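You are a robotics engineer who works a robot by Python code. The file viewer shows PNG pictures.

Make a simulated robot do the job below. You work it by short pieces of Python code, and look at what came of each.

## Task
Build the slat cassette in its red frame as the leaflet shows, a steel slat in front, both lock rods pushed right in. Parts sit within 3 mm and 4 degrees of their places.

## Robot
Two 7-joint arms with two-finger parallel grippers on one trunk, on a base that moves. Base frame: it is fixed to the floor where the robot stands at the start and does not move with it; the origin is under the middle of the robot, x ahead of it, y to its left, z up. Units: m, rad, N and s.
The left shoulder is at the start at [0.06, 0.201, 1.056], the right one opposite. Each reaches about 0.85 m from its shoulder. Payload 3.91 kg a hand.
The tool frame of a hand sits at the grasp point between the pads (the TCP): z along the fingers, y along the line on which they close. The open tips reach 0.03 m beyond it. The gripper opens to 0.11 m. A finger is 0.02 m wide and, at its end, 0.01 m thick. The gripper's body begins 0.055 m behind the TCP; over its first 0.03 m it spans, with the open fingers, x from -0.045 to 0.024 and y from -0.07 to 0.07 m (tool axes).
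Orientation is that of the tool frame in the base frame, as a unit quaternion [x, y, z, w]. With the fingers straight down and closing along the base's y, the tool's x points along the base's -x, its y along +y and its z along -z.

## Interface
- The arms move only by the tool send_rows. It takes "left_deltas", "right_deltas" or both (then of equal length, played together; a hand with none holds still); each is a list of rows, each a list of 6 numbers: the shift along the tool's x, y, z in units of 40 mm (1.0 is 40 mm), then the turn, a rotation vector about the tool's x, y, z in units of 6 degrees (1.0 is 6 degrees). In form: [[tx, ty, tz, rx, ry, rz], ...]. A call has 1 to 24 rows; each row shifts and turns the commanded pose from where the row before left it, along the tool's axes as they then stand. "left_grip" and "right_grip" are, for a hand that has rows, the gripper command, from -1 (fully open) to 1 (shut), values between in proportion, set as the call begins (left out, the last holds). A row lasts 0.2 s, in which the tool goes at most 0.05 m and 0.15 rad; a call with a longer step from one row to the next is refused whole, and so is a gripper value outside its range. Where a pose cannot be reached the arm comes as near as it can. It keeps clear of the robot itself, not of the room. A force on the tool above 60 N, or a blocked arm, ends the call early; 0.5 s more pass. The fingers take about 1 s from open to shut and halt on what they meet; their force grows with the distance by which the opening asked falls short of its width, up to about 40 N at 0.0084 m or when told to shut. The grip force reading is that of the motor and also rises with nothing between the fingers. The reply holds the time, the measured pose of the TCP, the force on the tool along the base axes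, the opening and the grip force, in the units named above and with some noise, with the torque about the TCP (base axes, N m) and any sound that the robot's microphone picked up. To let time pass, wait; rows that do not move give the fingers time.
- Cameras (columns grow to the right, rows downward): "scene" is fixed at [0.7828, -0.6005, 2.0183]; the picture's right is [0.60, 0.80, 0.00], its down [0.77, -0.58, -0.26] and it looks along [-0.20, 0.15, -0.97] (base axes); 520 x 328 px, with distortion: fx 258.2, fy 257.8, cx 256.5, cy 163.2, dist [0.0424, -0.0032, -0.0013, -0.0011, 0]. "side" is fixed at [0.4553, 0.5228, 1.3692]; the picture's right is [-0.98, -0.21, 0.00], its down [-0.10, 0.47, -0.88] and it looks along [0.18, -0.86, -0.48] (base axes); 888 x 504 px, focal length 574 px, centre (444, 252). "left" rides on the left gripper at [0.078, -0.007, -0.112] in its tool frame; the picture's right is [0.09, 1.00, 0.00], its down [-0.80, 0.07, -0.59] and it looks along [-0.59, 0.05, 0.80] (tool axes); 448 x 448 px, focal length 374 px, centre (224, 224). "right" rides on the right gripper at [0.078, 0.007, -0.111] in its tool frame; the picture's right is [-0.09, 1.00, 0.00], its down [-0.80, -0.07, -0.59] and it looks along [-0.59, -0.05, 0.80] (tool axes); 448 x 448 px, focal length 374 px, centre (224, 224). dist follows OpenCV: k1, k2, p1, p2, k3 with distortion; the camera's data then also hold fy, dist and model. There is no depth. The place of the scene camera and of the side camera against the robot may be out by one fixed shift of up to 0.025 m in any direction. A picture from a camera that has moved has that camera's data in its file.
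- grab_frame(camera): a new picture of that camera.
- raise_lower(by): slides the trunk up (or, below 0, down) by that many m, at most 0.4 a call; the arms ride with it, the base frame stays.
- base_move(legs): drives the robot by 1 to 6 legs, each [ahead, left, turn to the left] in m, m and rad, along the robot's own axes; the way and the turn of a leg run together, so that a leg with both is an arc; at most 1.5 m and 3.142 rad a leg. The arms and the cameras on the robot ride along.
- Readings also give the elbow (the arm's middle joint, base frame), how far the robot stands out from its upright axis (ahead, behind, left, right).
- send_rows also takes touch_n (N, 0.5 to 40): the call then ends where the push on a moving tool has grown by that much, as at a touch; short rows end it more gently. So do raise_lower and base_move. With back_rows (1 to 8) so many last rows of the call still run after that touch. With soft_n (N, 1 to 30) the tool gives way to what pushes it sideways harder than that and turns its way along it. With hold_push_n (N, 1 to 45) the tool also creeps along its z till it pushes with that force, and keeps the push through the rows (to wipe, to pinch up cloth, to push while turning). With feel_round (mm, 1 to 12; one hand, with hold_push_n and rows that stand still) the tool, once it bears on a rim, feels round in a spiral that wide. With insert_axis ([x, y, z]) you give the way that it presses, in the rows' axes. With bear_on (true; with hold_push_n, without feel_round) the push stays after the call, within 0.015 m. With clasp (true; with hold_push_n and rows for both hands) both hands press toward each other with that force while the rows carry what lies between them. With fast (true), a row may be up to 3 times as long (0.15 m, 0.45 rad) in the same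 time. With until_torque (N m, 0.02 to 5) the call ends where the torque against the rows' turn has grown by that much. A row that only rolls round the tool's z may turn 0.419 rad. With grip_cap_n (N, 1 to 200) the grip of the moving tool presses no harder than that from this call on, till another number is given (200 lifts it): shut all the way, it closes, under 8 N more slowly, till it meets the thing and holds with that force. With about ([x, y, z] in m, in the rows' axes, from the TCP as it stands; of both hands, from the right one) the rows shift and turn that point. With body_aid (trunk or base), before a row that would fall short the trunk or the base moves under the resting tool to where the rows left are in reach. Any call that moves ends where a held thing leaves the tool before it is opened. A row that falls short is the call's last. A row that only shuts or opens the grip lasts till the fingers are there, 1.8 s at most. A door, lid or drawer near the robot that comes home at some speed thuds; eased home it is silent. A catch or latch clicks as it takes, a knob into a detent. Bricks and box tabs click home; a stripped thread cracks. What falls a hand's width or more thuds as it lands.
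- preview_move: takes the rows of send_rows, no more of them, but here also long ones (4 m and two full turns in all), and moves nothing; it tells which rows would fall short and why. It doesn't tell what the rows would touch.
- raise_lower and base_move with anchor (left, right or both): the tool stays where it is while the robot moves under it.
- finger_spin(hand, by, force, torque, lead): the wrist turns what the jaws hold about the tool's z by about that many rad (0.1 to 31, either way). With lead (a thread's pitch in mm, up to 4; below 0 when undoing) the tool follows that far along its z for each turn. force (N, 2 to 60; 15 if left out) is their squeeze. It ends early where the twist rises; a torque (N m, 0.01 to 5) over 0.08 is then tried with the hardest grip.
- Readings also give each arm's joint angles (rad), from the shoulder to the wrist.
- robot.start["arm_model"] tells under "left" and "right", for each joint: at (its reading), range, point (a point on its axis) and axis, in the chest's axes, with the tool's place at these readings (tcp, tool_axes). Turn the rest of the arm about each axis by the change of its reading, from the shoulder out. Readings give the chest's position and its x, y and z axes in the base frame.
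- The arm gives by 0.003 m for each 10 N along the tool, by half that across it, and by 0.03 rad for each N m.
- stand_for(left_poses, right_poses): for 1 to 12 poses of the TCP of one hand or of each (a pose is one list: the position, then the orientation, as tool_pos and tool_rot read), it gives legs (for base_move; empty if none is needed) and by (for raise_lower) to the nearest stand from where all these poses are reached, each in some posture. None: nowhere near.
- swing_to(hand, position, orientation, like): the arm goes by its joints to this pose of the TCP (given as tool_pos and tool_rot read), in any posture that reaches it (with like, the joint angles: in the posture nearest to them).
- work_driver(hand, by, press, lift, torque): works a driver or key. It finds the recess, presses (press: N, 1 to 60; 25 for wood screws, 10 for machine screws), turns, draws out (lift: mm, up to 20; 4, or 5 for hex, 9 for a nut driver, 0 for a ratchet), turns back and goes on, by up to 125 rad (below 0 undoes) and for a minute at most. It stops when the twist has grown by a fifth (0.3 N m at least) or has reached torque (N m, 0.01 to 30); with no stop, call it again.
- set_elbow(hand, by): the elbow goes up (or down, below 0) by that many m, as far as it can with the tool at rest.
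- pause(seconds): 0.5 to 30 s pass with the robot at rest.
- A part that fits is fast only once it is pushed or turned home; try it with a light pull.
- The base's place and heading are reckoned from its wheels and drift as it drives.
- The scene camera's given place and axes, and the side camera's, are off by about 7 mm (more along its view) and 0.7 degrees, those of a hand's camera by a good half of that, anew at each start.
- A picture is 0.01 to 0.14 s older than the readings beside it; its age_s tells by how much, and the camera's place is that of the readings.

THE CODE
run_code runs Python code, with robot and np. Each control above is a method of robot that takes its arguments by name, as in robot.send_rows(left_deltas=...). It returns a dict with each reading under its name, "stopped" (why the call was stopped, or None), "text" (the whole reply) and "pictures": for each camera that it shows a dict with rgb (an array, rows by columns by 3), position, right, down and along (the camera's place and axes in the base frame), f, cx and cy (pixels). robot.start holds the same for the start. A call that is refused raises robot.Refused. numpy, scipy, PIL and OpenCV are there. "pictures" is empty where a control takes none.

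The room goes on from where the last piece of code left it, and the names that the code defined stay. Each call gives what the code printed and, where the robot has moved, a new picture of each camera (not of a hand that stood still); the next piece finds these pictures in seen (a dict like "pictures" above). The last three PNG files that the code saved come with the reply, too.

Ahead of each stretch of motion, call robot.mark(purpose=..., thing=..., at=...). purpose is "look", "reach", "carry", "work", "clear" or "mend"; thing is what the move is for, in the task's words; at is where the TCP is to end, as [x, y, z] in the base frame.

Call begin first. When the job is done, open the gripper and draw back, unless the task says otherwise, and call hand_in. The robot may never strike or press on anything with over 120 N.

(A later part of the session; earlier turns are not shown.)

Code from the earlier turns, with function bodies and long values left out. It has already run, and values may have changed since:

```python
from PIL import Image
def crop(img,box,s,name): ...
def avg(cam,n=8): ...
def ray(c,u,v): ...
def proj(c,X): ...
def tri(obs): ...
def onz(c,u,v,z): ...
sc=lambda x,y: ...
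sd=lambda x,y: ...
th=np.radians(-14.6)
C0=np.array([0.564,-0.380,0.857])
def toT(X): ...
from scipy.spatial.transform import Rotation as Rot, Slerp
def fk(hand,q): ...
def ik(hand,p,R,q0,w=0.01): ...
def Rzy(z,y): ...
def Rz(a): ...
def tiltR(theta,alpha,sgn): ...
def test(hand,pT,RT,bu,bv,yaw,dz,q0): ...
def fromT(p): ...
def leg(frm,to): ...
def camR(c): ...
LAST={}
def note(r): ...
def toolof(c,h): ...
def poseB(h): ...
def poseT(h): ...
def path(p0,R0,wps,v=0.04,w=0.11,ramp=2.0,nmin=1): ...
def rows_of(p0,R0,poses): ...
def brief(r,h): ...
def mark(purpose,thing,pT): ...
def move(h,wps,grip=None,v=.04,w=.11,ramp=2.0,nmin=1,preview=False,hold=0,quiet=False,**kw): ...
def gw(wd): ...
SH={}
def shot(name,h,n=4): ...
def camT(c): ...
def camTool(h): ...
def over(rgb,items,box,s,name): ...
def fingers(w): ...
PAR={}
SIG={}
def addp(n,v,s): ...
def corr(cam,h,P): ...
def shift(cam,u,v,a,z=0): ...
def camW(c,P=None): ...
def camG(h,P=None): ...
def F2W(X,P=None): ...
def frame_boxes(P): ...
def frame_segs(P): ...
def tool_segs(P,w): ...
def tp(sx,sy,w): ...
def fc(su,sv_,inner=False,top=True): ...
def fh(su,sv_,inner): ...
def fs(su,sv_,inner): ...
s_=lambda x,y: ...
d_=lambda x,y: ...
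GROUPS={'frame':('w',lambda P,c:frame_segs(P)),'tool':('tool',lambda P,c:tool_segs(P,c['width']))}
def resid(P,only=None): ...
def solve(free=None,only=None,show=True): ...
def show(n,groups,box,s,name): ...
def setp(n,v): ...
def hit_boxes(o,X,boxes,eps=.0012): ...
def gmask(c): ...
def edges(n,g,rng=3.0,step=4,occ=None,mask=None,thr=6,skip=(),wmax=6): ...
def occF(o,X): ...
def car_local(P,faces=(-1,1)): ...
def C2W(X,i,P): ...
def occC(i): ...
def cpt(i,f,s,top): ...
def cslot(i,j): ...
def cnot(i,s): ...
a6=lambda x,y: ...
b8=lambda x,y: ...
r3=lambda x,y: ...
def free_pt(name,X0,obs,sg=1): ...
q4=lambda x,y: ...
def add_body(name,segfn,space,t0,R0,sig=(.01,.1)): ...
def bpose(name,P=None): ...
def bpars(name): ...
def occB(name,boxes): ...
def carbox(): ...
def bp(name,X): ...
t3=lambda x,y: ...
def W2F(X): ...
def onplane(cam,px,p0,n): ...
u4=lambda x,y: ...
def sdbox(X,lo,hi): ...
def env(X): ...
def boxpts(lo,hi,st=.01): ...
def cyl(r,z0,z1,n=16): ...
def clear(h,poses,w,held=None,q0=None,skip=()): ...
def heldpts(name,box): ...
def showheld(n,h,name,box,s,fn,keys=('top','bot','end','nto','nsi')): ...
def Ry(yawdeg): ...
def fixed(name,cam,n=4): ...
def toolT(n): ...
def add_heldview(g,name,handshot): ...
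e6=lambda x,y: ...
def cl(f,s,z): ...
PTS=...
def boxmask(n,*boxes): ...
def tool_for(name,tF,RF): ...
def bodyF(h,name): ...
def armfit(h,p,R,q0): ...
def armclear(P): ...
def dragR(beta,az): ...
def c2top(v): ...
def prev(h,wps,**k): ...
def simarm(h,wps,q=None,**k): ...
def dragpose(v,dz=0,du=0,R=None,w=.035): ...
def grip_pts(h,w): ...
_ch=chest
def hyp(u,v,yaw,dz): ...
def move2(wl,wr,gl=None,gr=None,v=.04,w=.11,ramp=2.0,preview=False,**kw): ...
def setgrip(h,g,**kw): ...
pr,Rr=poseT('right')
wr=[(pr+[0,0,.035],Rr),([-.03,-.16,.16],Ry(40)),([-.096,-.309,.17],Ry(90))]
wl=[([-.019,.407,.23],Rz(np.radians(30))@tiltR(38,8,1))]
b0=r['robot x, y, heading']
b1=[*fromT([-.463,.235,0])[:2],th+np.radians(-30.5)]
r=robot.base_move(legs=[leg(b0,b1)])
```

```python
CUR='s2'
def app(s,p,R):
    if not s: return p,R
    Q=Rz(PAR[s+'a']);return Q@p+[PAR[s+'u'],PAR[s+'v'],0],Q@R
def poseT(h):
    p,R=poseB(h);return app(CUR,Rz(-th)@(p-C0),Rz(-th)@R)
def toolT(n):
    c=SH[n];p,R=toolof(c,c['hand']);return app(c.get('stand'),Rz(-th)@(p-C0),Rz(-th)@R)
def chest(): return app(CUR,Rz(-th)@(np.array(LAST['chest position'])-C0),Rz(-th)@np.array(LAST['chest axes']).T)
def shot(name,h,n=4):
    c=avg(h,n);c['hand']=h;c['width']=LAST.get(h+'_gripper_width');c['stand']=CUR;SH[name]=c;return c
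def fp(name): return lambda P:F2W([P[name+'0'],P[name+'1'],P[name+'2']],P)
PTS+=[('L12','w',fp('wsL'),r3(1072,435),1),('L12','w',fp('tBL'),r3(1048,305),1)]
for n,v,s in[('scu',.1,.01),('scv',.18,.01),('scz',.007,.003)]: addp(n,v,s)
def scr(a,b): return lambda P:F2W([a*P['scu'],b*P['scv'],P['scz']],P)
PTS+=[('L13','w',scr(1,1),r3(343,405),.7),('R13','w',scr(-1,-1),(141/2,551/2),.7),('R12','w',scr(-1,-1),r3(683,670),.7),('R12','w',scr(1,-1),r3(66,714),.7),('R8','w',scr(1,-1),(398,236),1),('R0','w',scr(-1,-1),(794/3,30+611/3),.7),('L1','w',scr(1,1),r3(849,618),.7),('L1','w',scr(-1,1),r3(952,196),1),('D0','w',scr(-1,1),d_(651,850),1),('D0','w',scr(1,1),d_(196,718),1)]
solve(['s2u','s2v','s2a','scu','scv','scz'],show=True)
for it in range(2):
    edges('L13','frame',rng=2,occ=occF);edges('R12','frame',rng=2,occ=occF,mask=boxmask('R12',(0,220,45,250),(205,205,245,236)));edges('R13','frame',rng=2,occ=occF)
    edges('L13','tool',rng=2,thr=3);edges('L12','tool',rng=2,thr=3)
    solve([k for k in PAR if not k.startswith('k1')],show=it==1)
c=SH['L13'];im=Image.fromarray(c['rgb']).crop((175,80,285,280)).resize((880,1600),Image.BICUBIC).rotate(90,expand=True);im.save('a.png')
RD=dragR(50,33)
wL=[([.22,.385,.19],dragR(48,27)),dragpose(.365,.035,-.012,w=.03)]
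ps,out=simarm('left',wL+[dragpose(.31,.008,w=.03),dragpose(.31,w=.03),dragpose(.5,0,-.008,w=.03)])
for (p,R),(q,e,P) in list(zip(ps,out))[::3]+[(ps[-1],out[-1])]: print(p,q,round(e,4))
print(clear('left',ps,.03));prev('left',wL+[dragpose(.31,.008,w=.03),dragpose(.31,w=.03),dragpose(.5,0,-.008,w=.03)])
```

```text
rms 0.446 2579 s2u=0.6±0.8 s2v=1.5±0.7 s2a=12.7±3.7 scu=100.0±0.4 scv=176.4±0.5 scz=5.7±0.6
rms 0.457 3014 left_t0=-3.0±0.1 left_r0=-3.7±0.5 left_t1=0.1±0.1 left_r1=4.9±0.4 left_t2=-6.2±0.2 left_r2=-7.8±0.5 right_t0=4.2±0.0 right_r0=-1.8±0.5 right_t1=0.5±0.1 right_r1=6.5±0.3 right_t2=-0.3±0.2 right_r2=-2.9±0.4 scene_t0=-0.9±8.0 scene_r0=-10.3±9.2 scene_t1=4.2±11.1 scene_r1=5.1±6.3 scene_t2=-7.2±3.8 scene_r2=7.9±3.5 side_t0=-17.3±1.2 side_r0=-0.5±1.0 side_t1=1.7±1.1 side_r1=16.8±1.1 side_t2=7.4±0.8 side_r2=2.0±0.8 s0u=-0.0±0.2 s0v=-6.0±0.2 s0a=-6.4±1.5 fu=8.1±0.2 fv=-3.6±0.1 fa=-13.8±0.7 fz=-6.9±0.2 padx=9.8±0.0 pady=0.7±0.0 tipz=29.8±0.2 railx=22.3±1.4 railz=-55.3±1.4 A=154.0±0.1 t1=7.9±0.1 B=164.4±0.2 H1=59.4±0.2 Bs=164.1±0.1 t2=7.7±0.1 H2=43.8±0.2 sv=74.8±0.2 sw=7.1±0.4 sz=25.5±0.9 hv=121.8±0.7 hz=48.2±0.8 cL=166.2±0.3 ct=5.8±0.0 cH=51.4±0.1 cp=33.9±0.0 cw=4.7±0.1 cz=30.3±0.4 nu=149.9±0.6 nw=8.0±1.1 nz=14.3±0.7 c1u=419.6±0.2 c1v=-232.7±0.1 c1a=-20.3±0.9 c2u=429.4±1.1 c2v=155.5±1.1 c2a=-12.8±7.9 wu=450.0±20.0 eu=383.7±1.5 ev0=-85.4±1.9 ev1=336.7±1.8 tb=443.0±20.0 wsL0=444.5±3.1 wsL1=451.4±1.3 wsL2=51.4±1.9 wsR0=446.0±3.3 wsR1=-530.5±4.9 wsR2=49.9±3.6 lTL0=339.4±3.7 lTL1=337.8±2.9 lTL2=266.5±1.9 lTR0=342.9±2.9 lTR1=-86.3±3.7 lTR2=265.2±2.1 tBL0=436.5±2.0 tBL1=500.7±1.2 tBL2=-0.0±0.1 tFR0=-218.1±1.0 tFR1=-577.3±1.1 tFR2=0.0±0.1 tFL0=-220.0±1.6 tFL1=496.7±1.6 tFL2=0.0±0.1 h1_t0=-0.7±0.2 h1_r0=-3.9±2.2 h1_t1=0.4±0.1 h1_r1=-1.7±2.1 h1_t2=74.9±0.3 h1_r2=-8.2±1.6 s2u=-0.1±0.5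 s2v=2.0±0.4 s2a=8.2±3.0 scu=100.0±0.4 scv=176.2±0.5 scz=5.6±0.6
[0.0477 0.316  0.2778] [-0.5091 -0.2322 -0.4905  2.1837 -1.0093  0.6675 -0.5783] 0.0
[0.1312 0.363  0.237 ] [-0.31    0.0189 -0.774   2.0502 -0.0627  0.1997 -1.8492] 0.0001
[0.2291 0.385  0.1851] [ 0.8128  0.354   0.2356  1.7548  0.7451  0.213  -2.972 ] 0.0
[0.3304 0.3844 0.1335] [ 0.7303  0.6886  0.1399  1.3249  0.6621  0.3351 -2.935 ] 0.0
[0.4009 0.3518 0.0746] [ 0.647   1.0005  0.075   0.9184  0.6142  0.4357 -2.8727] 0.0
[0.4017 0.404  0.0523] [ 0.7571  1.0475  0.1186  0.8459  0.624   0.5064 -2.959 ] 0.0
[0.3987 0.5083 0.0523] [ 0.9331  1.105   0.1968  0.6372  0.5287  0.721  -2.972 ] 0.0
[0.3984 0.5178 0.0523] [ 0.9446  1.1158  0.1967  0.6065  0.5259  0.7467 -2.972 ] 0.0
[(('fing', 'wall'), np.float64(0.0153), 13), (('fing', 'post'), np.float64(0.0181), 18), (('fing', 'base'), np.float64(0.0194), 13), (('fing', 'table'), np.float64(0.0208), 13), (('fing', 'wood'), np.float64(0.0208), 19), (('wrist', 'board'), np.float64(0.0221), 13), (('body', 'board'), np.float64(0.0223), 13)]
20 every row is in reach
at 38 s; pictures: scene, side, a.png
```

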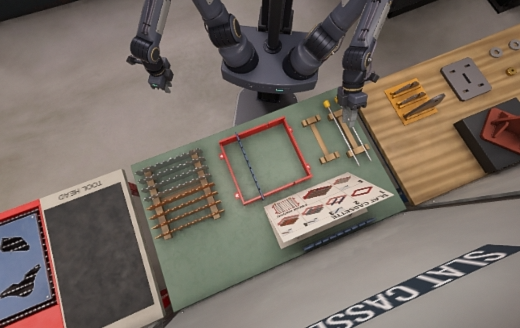

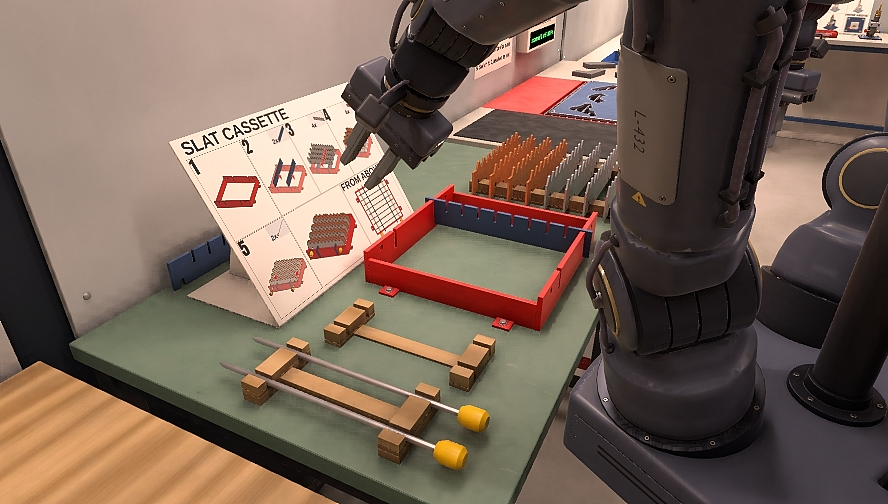

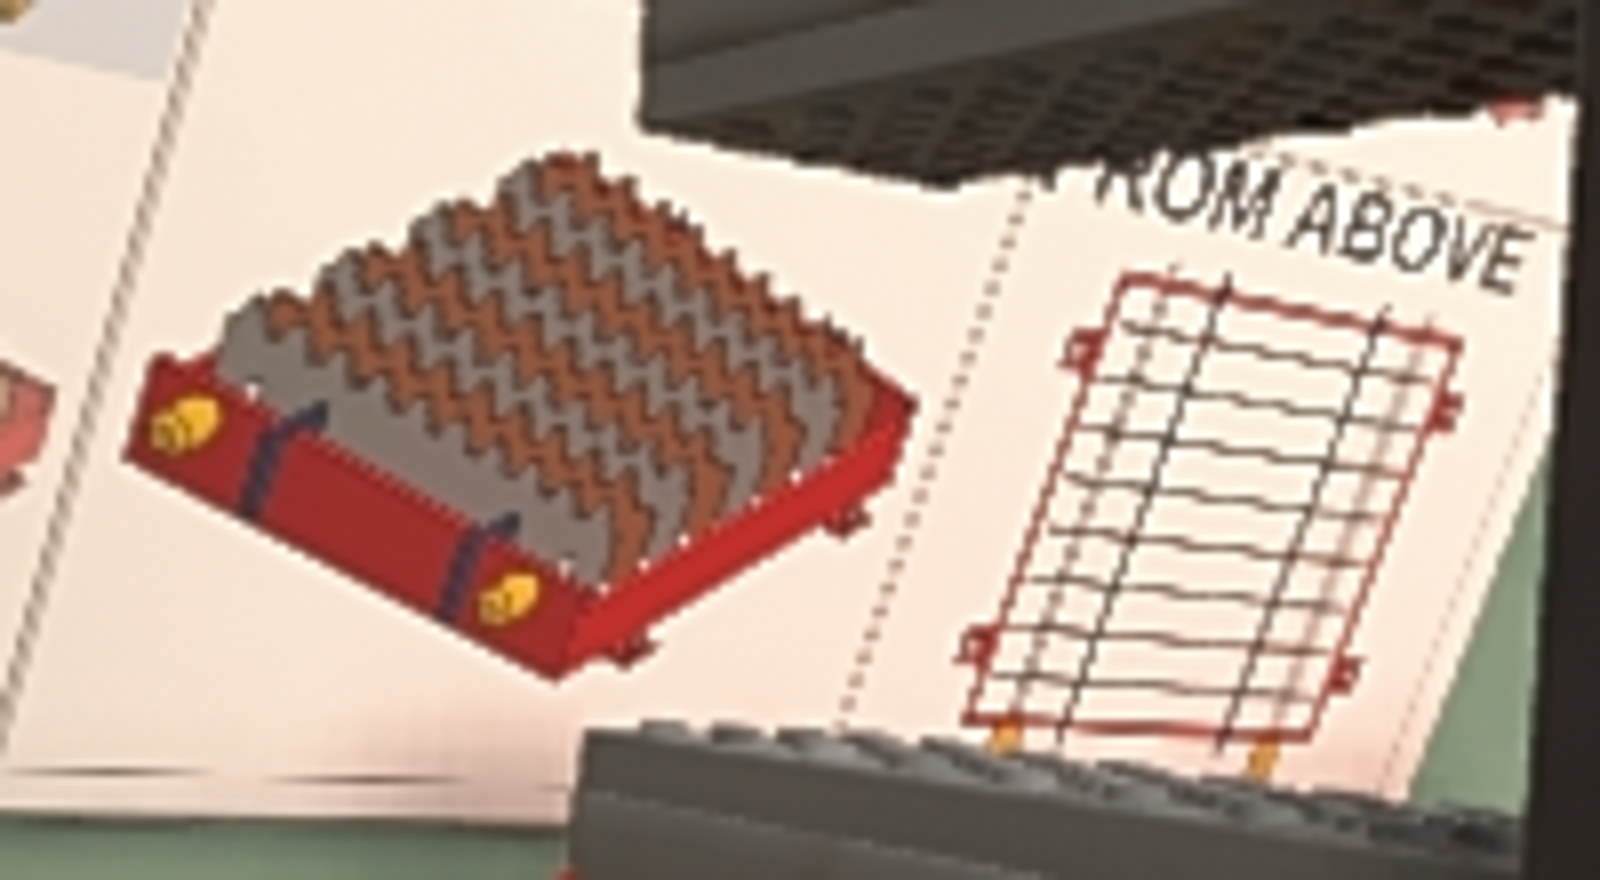

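```python
wL=[([.19,.39,.20],tiltR(24,12,1)),([.32,.395,.13],dragR(38,30)),dragpose(.365,.03,-.012,w=.03)]
ps,out=simarm('left',wL)
for (p,R),(q,e,P) in list(zip(ps,out)): print(p,q,round(e,4))
print(clear('left',ps,.03),armclear(out[-1][2]));prev('left',wL)
```

```text
[0.0474 0.3165 0.2774] [-0.5125 -0.2272 -0.4947  2.1732 -0.9826  0.6822 -0.5851] 0.0
[0.0689 0.332  0.2657] [-0.5103 -0.1757 -0.6199  2.1196 -0.8673  0.6036 -0.7562] 0.0
[0.098  0.3519 0.2499] [-0.4955 -0.071  -0.7793  2.0305 -0.586   0.5146 -1.0819] 0.0
[0.1281 0.3698 0.2335] [-0.3011  0.0721 -0.7572  1.9206 -0.1655  0.4902 -1.5093] 0.0
[0.1597 0.3837 0.2164] [-0.0778  0.2058 -0.6533  1.7886  0.1126  0.5506 -1.7811] 0.0
[0.1927 0.3902 0.1985] [ 0.0728  0.3352 -0.5762  1.6426  0.2522  0.6309 -1.9082] 0.0
[0.2202 0.3919 0.184 ] [ 0.1859  0.4056 -0.4865  1.5775  0.33    0.5895 -2.0813] 0.0
[0.2464 0.3933 0.1704] [ 0.289   0.4719 -0.3962  1.5077  0.3896  0.5574 -2.2419] 0.0
[0.2723 0.3943 0.1568] [ 0.3839  0.541  -0.3065  1.4286  0.4344  0.5344 -2.3932] 0.0
[0.2993 0.3949 0.142 ] [ 0.4697  0.6193 -0.2203  1.3338  0.4653  0.5225 -2.5354] 0.0
[0.3291 0.3947 0.1245] [ 0.5582  0.7135 -0.1232  1.2213  0.503   0.5092 -2.6734] 0.0
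[0.3613 0.3898 0.1037] [ 0.653   0.8266  0.0052  1.1023  0.5689  0.473  -2.8042] 0.0
[0.3849 0.3845 0.0877] [ 0.7012  0.9235  0.0863  0.9934  0.6027  0.4638 -2.8886] 0.0
[0.3927 0.3828 0.0823] [ 0.7136  0.9583  0.1104  0.952   0.6115  0.4651 -2.9143] 0.0
[(('fing', 'wall'), np.float64(0.0274), 13), (('body', 'board'), np.float64(0.0352), 10), (('fing', 'board'), np.float64(0.0406), 8), (('fing', 'table'), np.float64(0.0508), 13), (('body', 'wall'), np.float64(0.0522), 13), (('cam', 'post'), np.float64(0.063), 13), (('fing', 'base'), np.float64(0.0633), 13)] {'wristJ': ('board', 0.095), 'fore': ('board', 0.105), 'elbow': ('rods', 0.266)}
14 every row is in reach
at 38 s; pictures: scene, side
```

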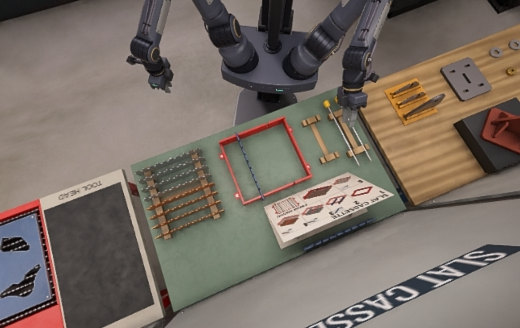

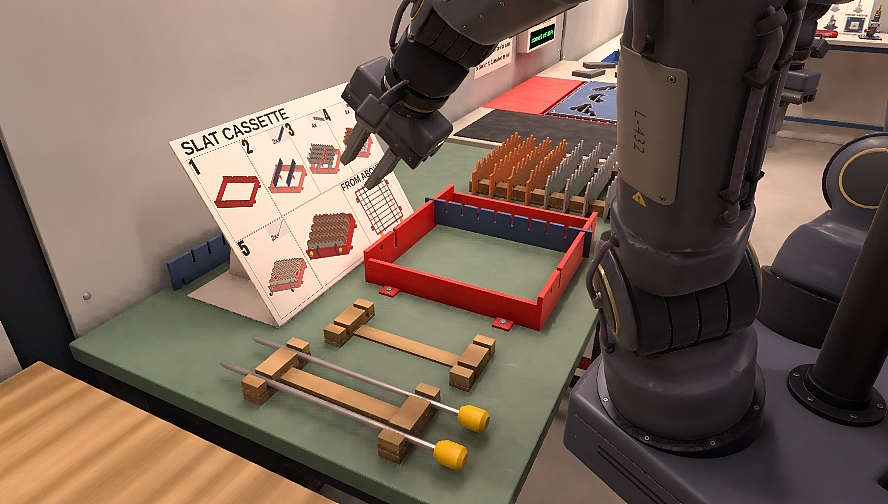

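```python
mark('reach','blue carrier behind the leaflet',dragpose(.31,w=.03)[0])
r=move('left',wL,v=.033,ramp=3)
print(LAST['left_joint angles'],Rot.from_matrix(poseT('left')[1]@RD.T).as_rotvec(),wL[-1][0])
shot('L14','left');show('L14',['car2','tool'],(60,40,380,300),4,'a.png')
```

```text
t=42.0 stop=None p=[0.3936 0.3841 0.081 ] F=[-0.9425 -0.3488 -0.1   ] M=[-0.0219  0.0046  0.    ] w=0.0306 gf=0.0
   ["left joints allow a turn about the tool's z of: [0.873, -6.109]"]
[0.723, 0.963, 0.126, 0.948, 0.593, 0.466, -2.913] [ 0.0013  0.0015 -0.0024] [0.3927 0.3828 0.0823]
at 42 s; pictures: scene, left, side, a.png
```

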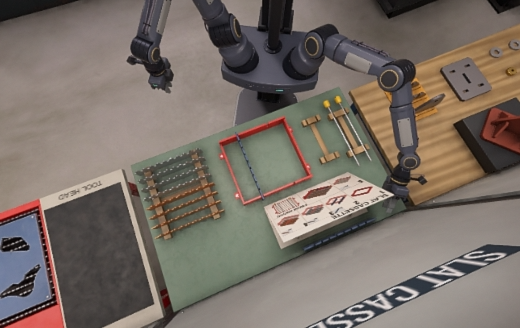

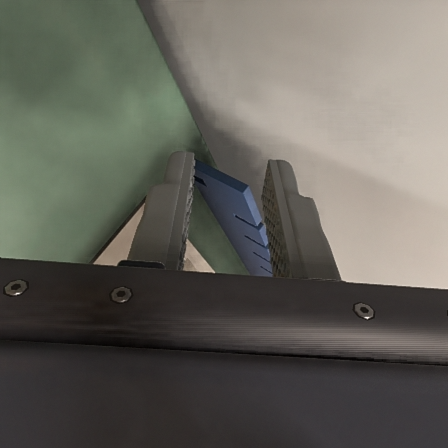

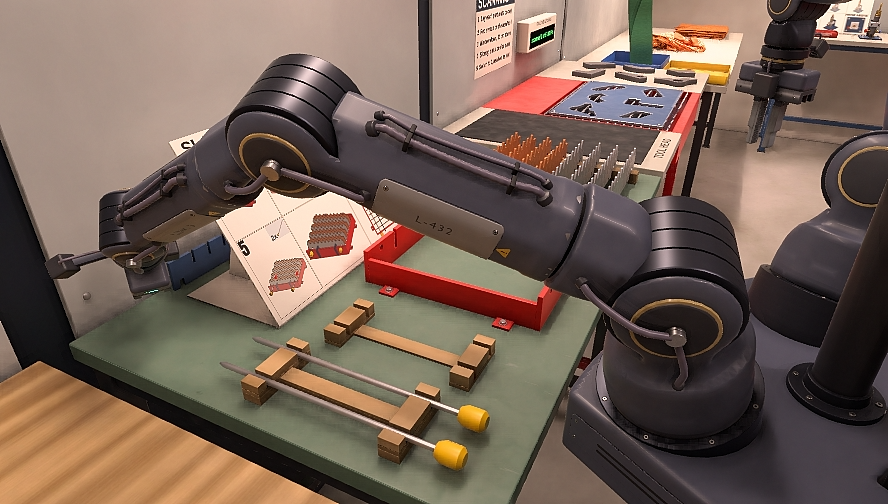

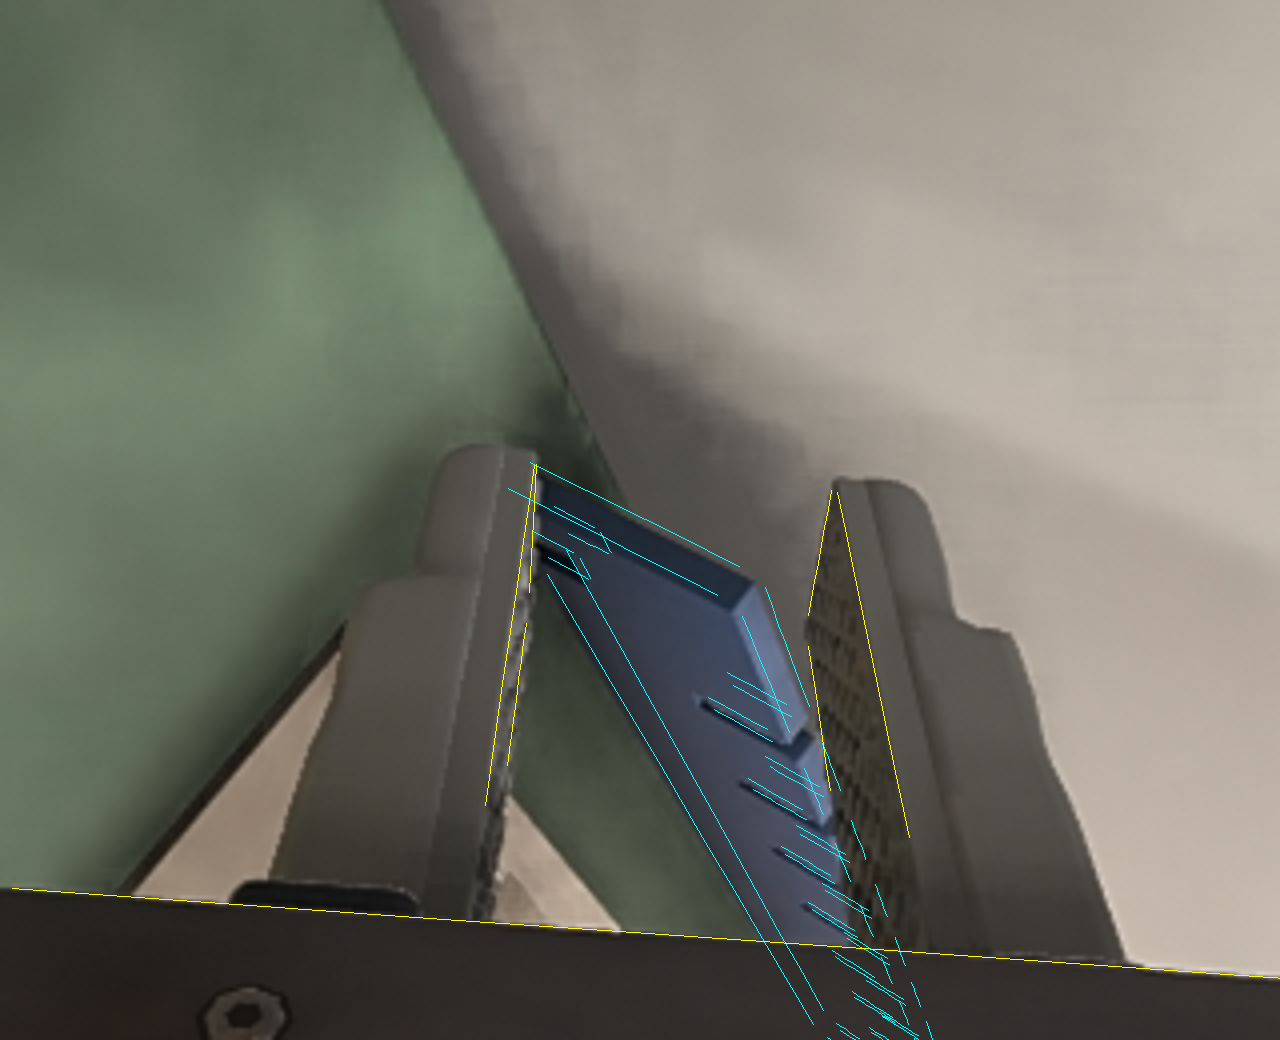

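```python
z4=lambda x,y:(60+x/4,40+y/4)
PTS+=[('L14','w',cpt(2,-1,1,1),z4(731,611),.7),('L14','w',cpt(2,1,1,1),z4(754,580),.7)]
solve(['c2u','c2v','c2a','s2u','s2v','s2a'],show=False)
for it in range(2):
    edges('L14','car2',rng=2,occ=occC(2),thr=3,skip=('slot1','nside','ntop'));solve(['c2u','c2v','c2a','s2u','s2v','s2a'],show=it==1)
cam=camW('L14');print('table edge',[W2F(onz(cam,*z4(*p),PAR['fz'])) for p in[(381,0),(500,243),(622,500)]])
vs=PAR['c2v']+PAR['cL']-.015
wp=[dragpose(vs+.012,.010,w=.0306),dragpose(vs,.005,w=.0306)]
print(clear('left',path(*poseT('left'),wp,v=.015),.03))
r=move('left',wp,v=.015)
shot('L15','left');show('L15',['car2','tool'],(120,80,340,300),5,'a.png')
p,R=poseT('left');print('edge ends',[R@[x,.0153,.03]+p-c2top(vs) for x in(-.01,0,.01)])
```

```text
rms 0.455 2995 c2u=428.7±0.4 c2v=155.9±0.7 c2a=-10.2±2.3 s2u=-0.0±0.4 s2v=2.1±0.2 s2a=7.4±1.9
table edge [array([ 0.4369,  0.405 , -0.    ]), array([ 0.4373,  0.3635, -0.    ]), array([ 0.4372,  0.2992, -0.    ])]
[(('fing', 'wall'), np.float64(0.0166), 5), (('body', 'board'), np.float64(0.0181), 6), (('wrist', 'board'), np.float64(0.0184), 6), (('fing', 'base'), np.float64(0.0235), 6), (('fing', 'table'), np.float64(0.0255), 6), (('body', 'wall'), np.float64(0.0414), 5), (('body', 'table'), np.float64(0.0488), 6)]
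t=44.3 stop=None p=[0.4027 0.3236 0.0581] F=[0.627 0.37  0.4  ] M=[0.0097 0.0025 0.01  ] w=0.0306 gf=0.1
   ["left joints allow a turn about the tool's z of: [1.047, -6.109]"]
edge ends [array([-0.0053, -0.0096,  0.0059]), array([ 0.0001, -0.0012,  0.0059]), array([0.0055, 0.0072, 0.0059])]
at 44 s; pictures: scene, left, side, a.png
```

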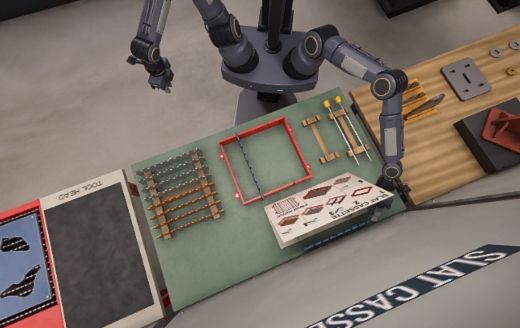

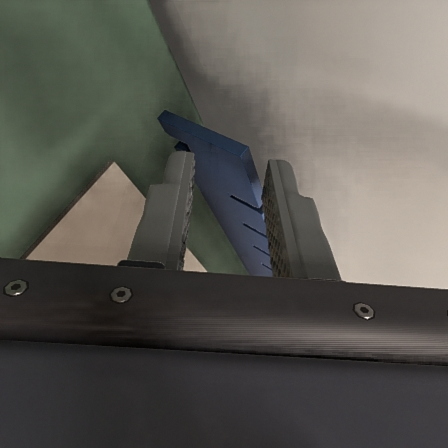

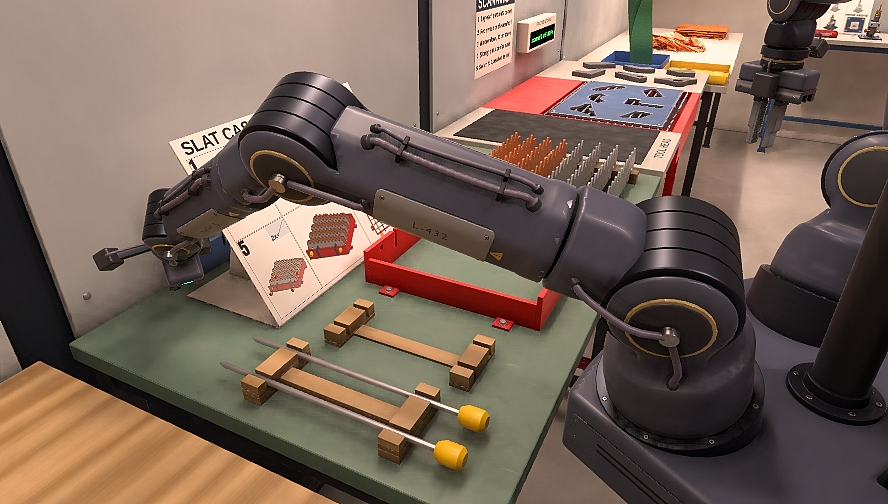

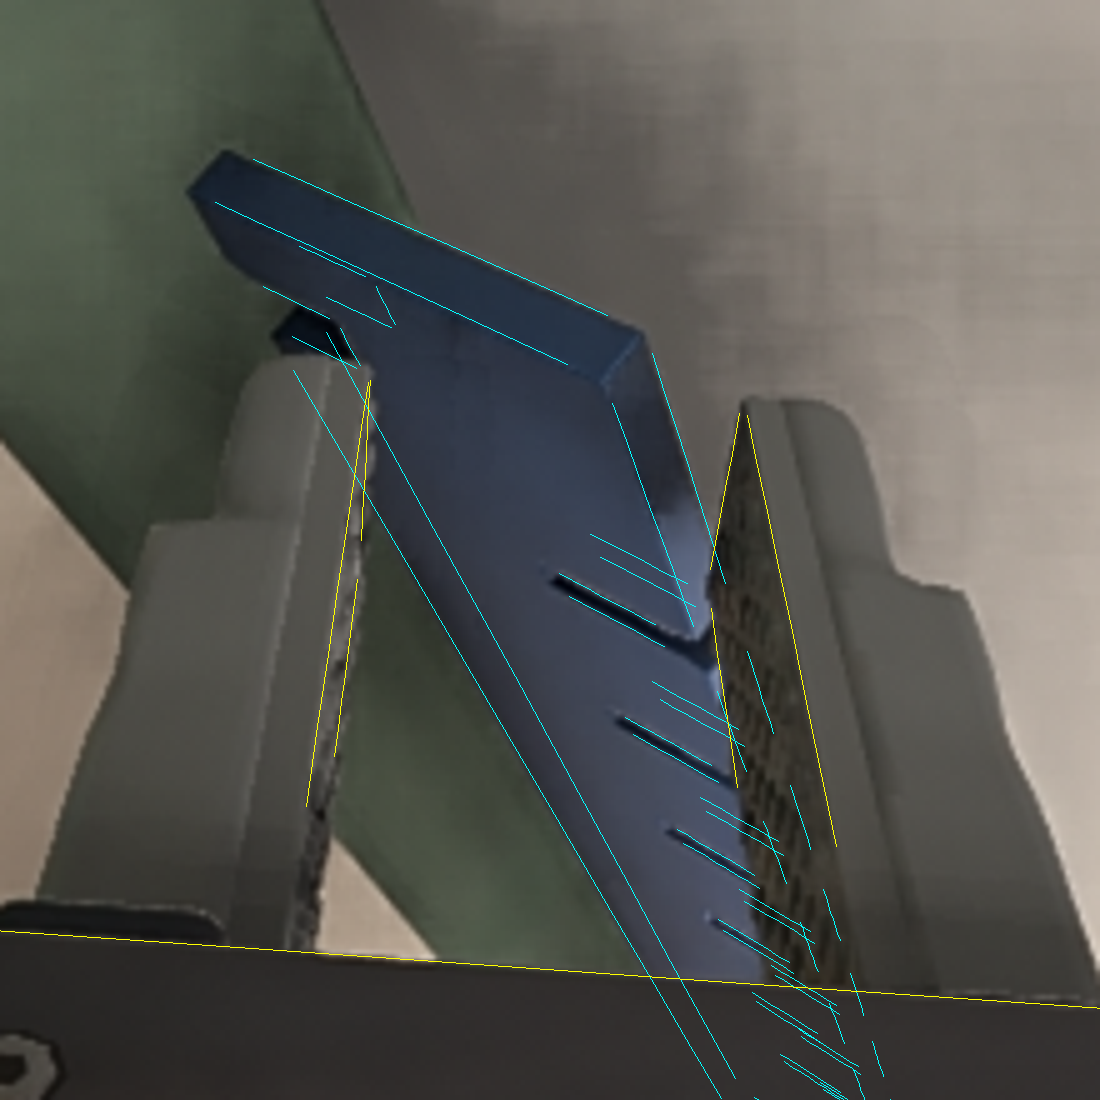

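```python
mark('work','slide the blue carrier out from behind the leaflet',dragpose(.50,0,-.008,w=.03)[0])
p,R=poseT('left')
r=move('left',[(p+[0,0,-.010],R)],v=.003,ramp=0,touch_n=5)
p,R=poseT('left');print('edge',R@[0,.0153,.03]+p-c2top(vs))
ddir=np.array([-.03,1,0])
if r['stopped']:
    r=move('left',[(p+ddir*.035,R)],v=.007,ramp=2,hold_push_n=12,insert_axis=[float(x) for x in R.T@[0,0,-1]])
    p,R=poseT('left');print('edge',R@[0,.0153,.03]+p-c2top(vs))
shot('L16','left')
def show_shift(n,d,box,s,fn): over(SH[n]['rgb'],[(camW(n),[v+d for v in GROUPS['car2'][1](PAR,None).values()],'cyan')],box,s,fn)
e=R@[0,.0153,.03]+p-c2top(vs);show_shift('L16',np.array([e[0],e[1],0]),(120,80,340,300),5,'a.png')
```

```text
t=46.0 stop=stopped in row 4 (left hand): the force on the tool changed by as much as was asked; the commanded pose now lies on the row's line, as far along as the tool got p=[0.4012 0.3234 0.051 ] F=[-0.8498  0.0887  1.7   ] M=[-0.0168 -0.0147  0.    ] w=0.0303 gf=0.8
   ["left joints allow a turn about the tool's z of: [1.047, -6.109]", "stopped in row 4 (left hand): the force on the tool changed by as much as was asked; the commanded pose now lies on the row's line, as far along as the tool got"]
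edge [-0.0013 -0.0014 -0.0009]
t=48.0 stop=None p=[0.4004 0.3575 0.0389] F=[-0.3115 -0.3911  0.6   ] M=[-0.0122  0.0072 -0.02  ] w=0.0304 gf=0.2
   ["left joints allow a turn about the tool's z of: [0.873, -6.109]"]
edge [-0.0022  0.0326 -0.0131]
at 48 s; pictures: scene, left, side, a.png
```

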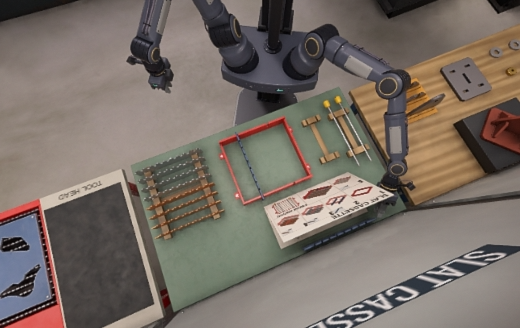

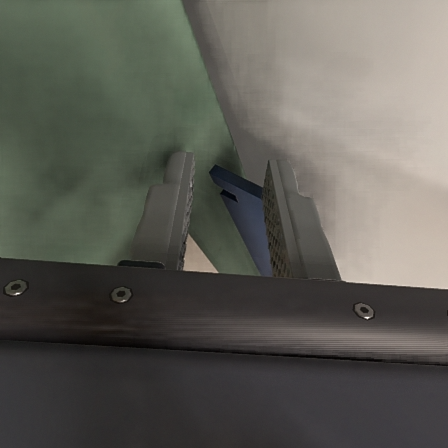

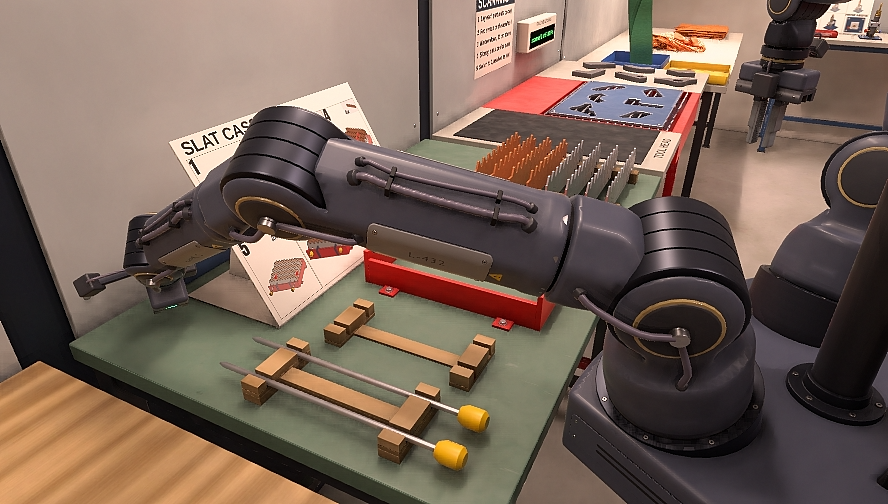

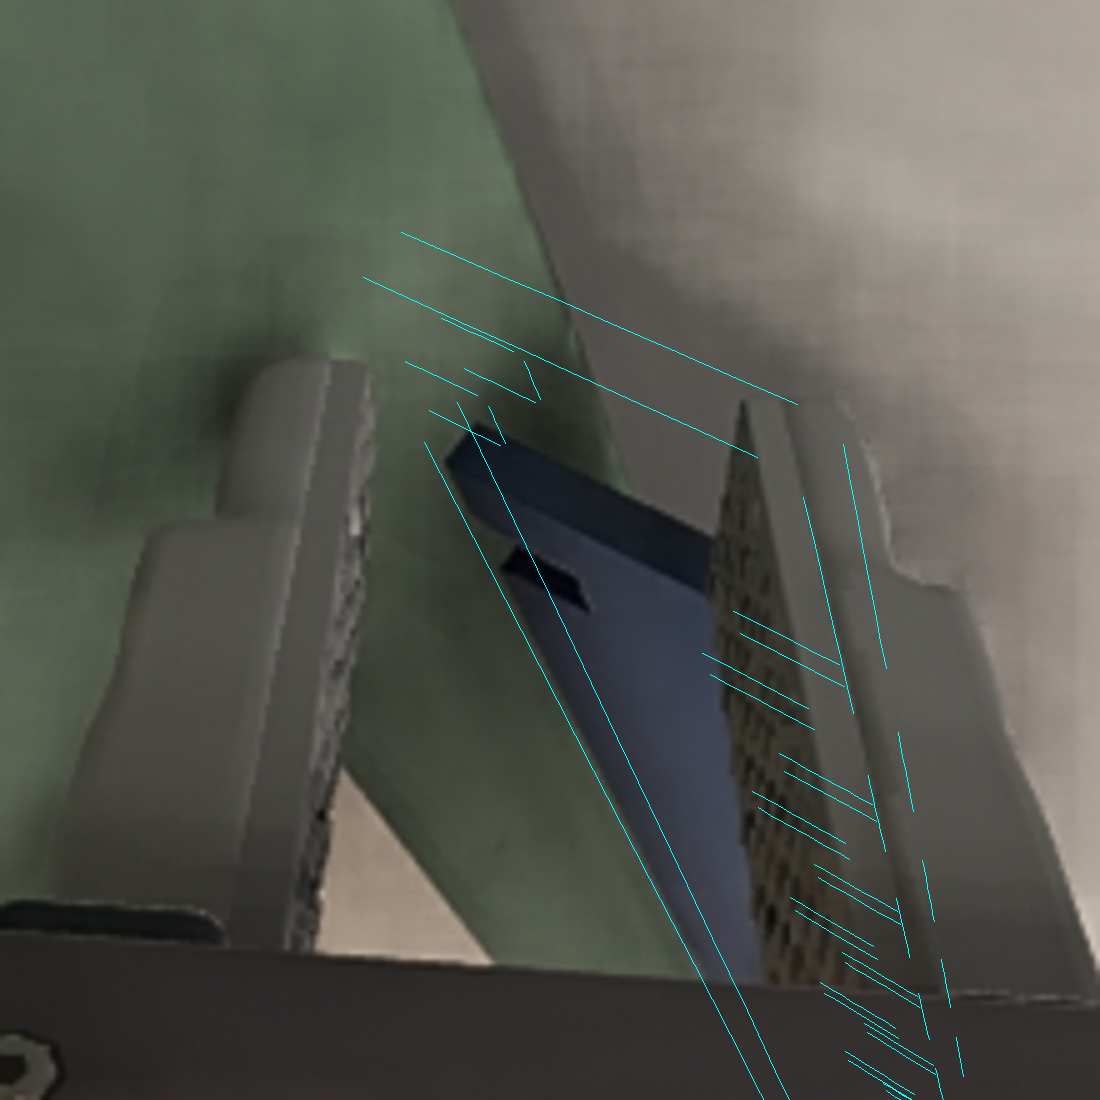

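```python
add_body('k2',car_local,'w',[PAR['c2u'],PAR['c2v']+.003,PAR['fz']],Rz(PAR['c2a']),sig=(.01,.02))
for k in('k2_t2','k2_r0','k2_r1'): SIG[k]=2e-4
y5=lambda x,y:(120+x/5,80+y/5)
PTS+=[('L16','w',bp('k2',cl(-1,1,0)),y5(445,462),.7),('L16','w',bp('k2',cl(1,1,0)),y5(477,421),.7)]
solve(bpars('k2'),['L16'],show=False)
for it in range(2):
    edges('L16','k2',rng=2,occ=occB('k2',carbox()),thr=3,skip=('slot1','nside','ntop'));solve(bpars('k2'),['L16'],show=it==1)
t,R=bpose('k2');print('left end now',t+R@[0,PAR['cL'],0],'before',C2W([0,PAR['cL'],0],2,PAR))
show('L16',['k2'],(120,80,340,300),4,'a.png')
```

```text
rms 0.298 46 k2_t0=426.8±0.4 k2_t1=155.4±0.5 k2_t2=-6.8±0.2 k2_r0=0.0±0.2 k2_r1=-0.0±0.2 k2_r2=-2.2±2.8
left end now [ 0.4288  0.3216 -0.0068] before [ 0.4303  0.322  -0.0069]
at 48 s; pictures: a.png
```

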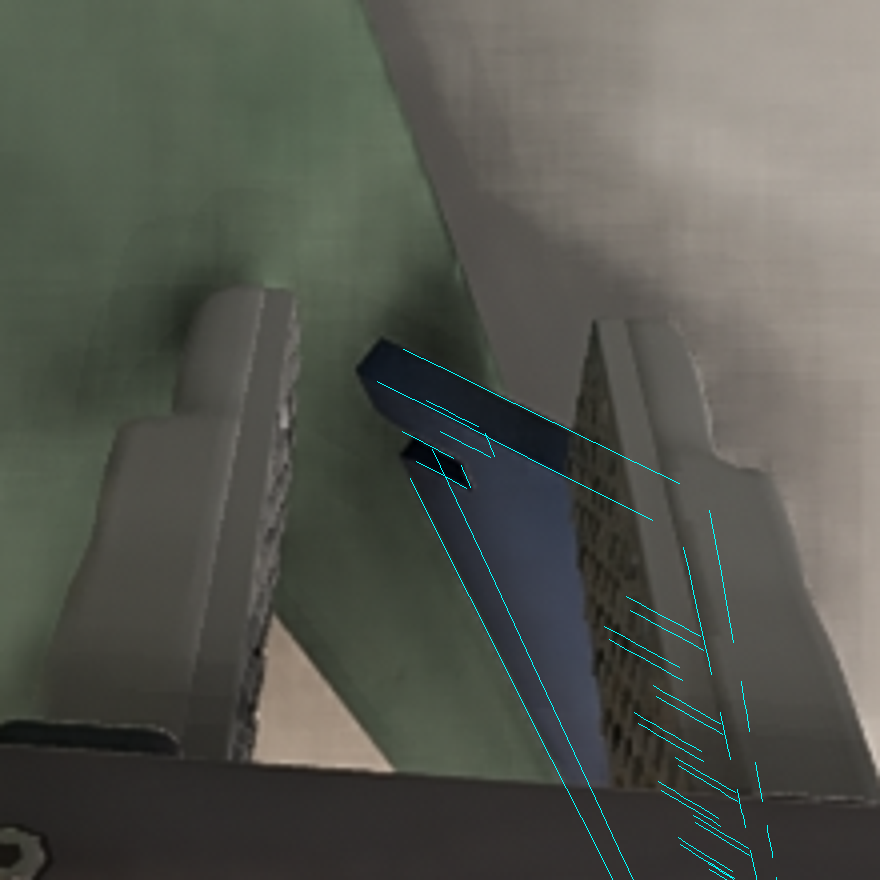

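```python
mark('mend','slide the blue carrier out from behind the leaflet',dragpose(.303,w=.03)[0])
vs=.303
wp=[dragpose(.340,.006,-.001,w=.0304),dragpose(vs+.004,.005,-.0005,w=.0304),dragpose(vs,.002,-.0005,w=.0304)]
print(clear('left',path(*poseT('left'),wp,v=.015),.03)[:3])
r=move('left',wp,v=.012)
p,R=poseT('left');e=R@[0,.0152,.03]+p-c2top(vs);print('edge',e)
r=move('left',[(p+[-e[0]-.0005,0,-e[2]-.0055],R)],v=.003,ramp=0,hold=3)
p,R=poseT('left');print('edge',R@[0,r['left_gripper_width']/2,.03]+p-c2top(vs))
shot('L17','left');show('L17',['car2'],(120,80,340,300),4,'a.png')
```

```text
[(('fing', 'table'), np.float64(0.0109), 0), (('wrist', 'board'), np.float64(0.0144), 5), (('fing', 'wall'), np.float64(0.017), 5)]
t=49.6 stop=None p=[0.403  0.3208 0.0532] F=[-0.5806 -0.1512  0.    ] M=[ 0.0219 -0.0046 -0.01  ] w=0.0304 gf=0.0
   ["left joints allow a turn about the tool's z of: [1.047, -6.109]"]
edge [ 0.0003 -0.0001  0.0011]
t=50.9 stop=None p=[0.4028 0.3207 0.0521] F=[-1.1734  0.9344  6.3   ] M=[-0.1052 -0.1514 -0.02  ] w=0.0309 gf=2.2
   ["left joints allow a turn about the tool's z of: [1.047, -6.109]"]
edge [ 0.0002 -0.0003  0.0004]
at 51 s; pictures: scene, left, side, a.png
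```

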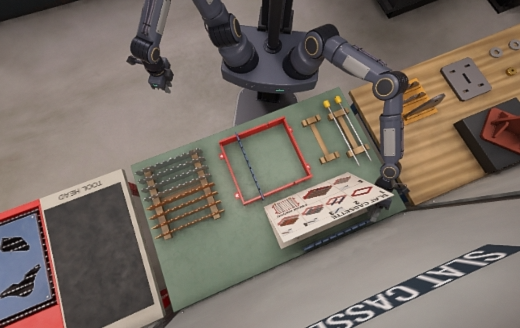

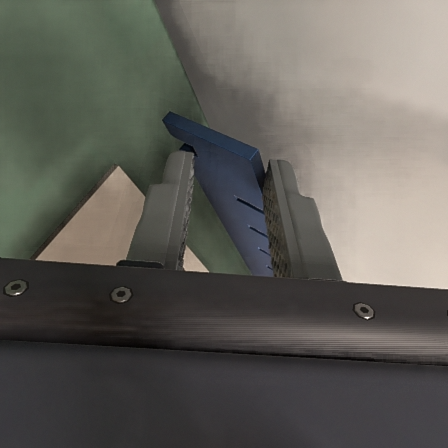

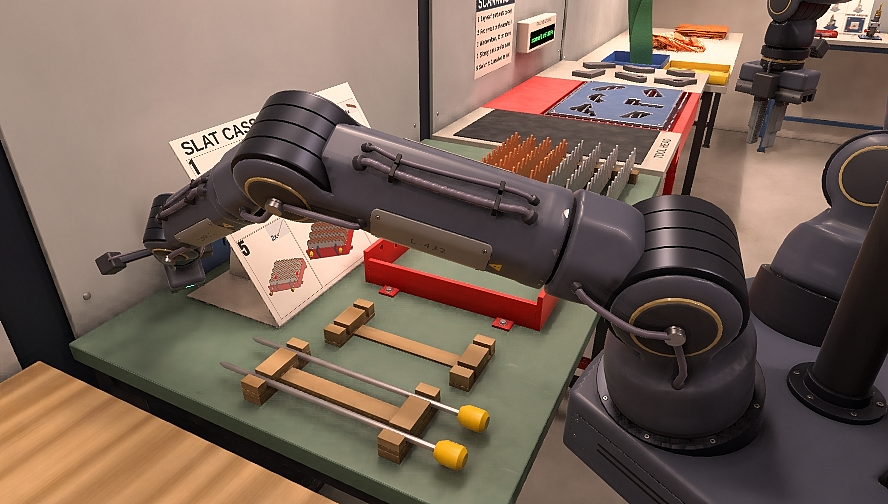

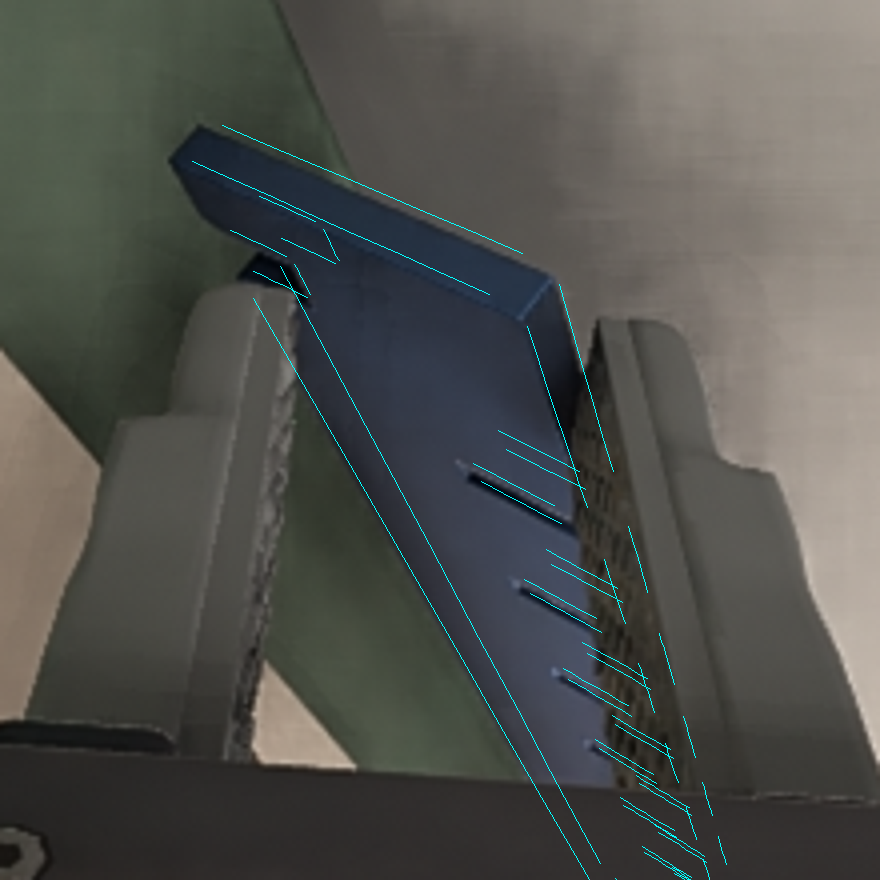

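```python
def nudge(h,d,n=3,hold=3,**kw):
    p,R=poseT(h);rows=[[float(x) for x in np.r_[R.T@np.array(d)/.04/n,0,0,0]]]*n+[[0.]*6]*hold
    r=robot.send_rows(**{h+'_deltas':rows},**kw);note(r);brief(r,h);return r
def edge(): 
    p,R=poseT('left');return R@[0,LAST['left_gripper_width']/2,.03]+p-c2top(vs)
r=nudge('left',[-.0015,0,-.008]);print(edge())
if 10<Rz(-th).dot(r['left_ft_force'])[2]<30:
    r=nudge('left',[-.0004,.012,0],n=4);print(edge())
shot('L18','left');e=edge();show_shift('L18',np.array([e[0],e[1],0]),(120,80,340,300),4,'a.png')
```

```text
t=52.2 stop=None p=[0.4022 0.3199 0.0515] F=[-0.244   0.1431 16.6   ] M=[-0.3085 -0.442  -0.01  ] w=0.0321 gf=6.3
   ["left joints allow a turn about the tool's z of: [1.047, -6.109]"]
[ 0.0002 -0.0013  0.0008]
t=53.7 stop=None p=[0.4013 0.3314 0.0507] F=[ 0.8831 -1.01   17.    ] M=[-0.335  -0.4593  0.    ] w=0.0321 gf=6.4
   ["left joints allow a turn about the tool's z of: [1.047, -6.109]"]
[-0.0008  0.0102  0.    ]
at 54 s; pictures: scene, left, side, a.png
```

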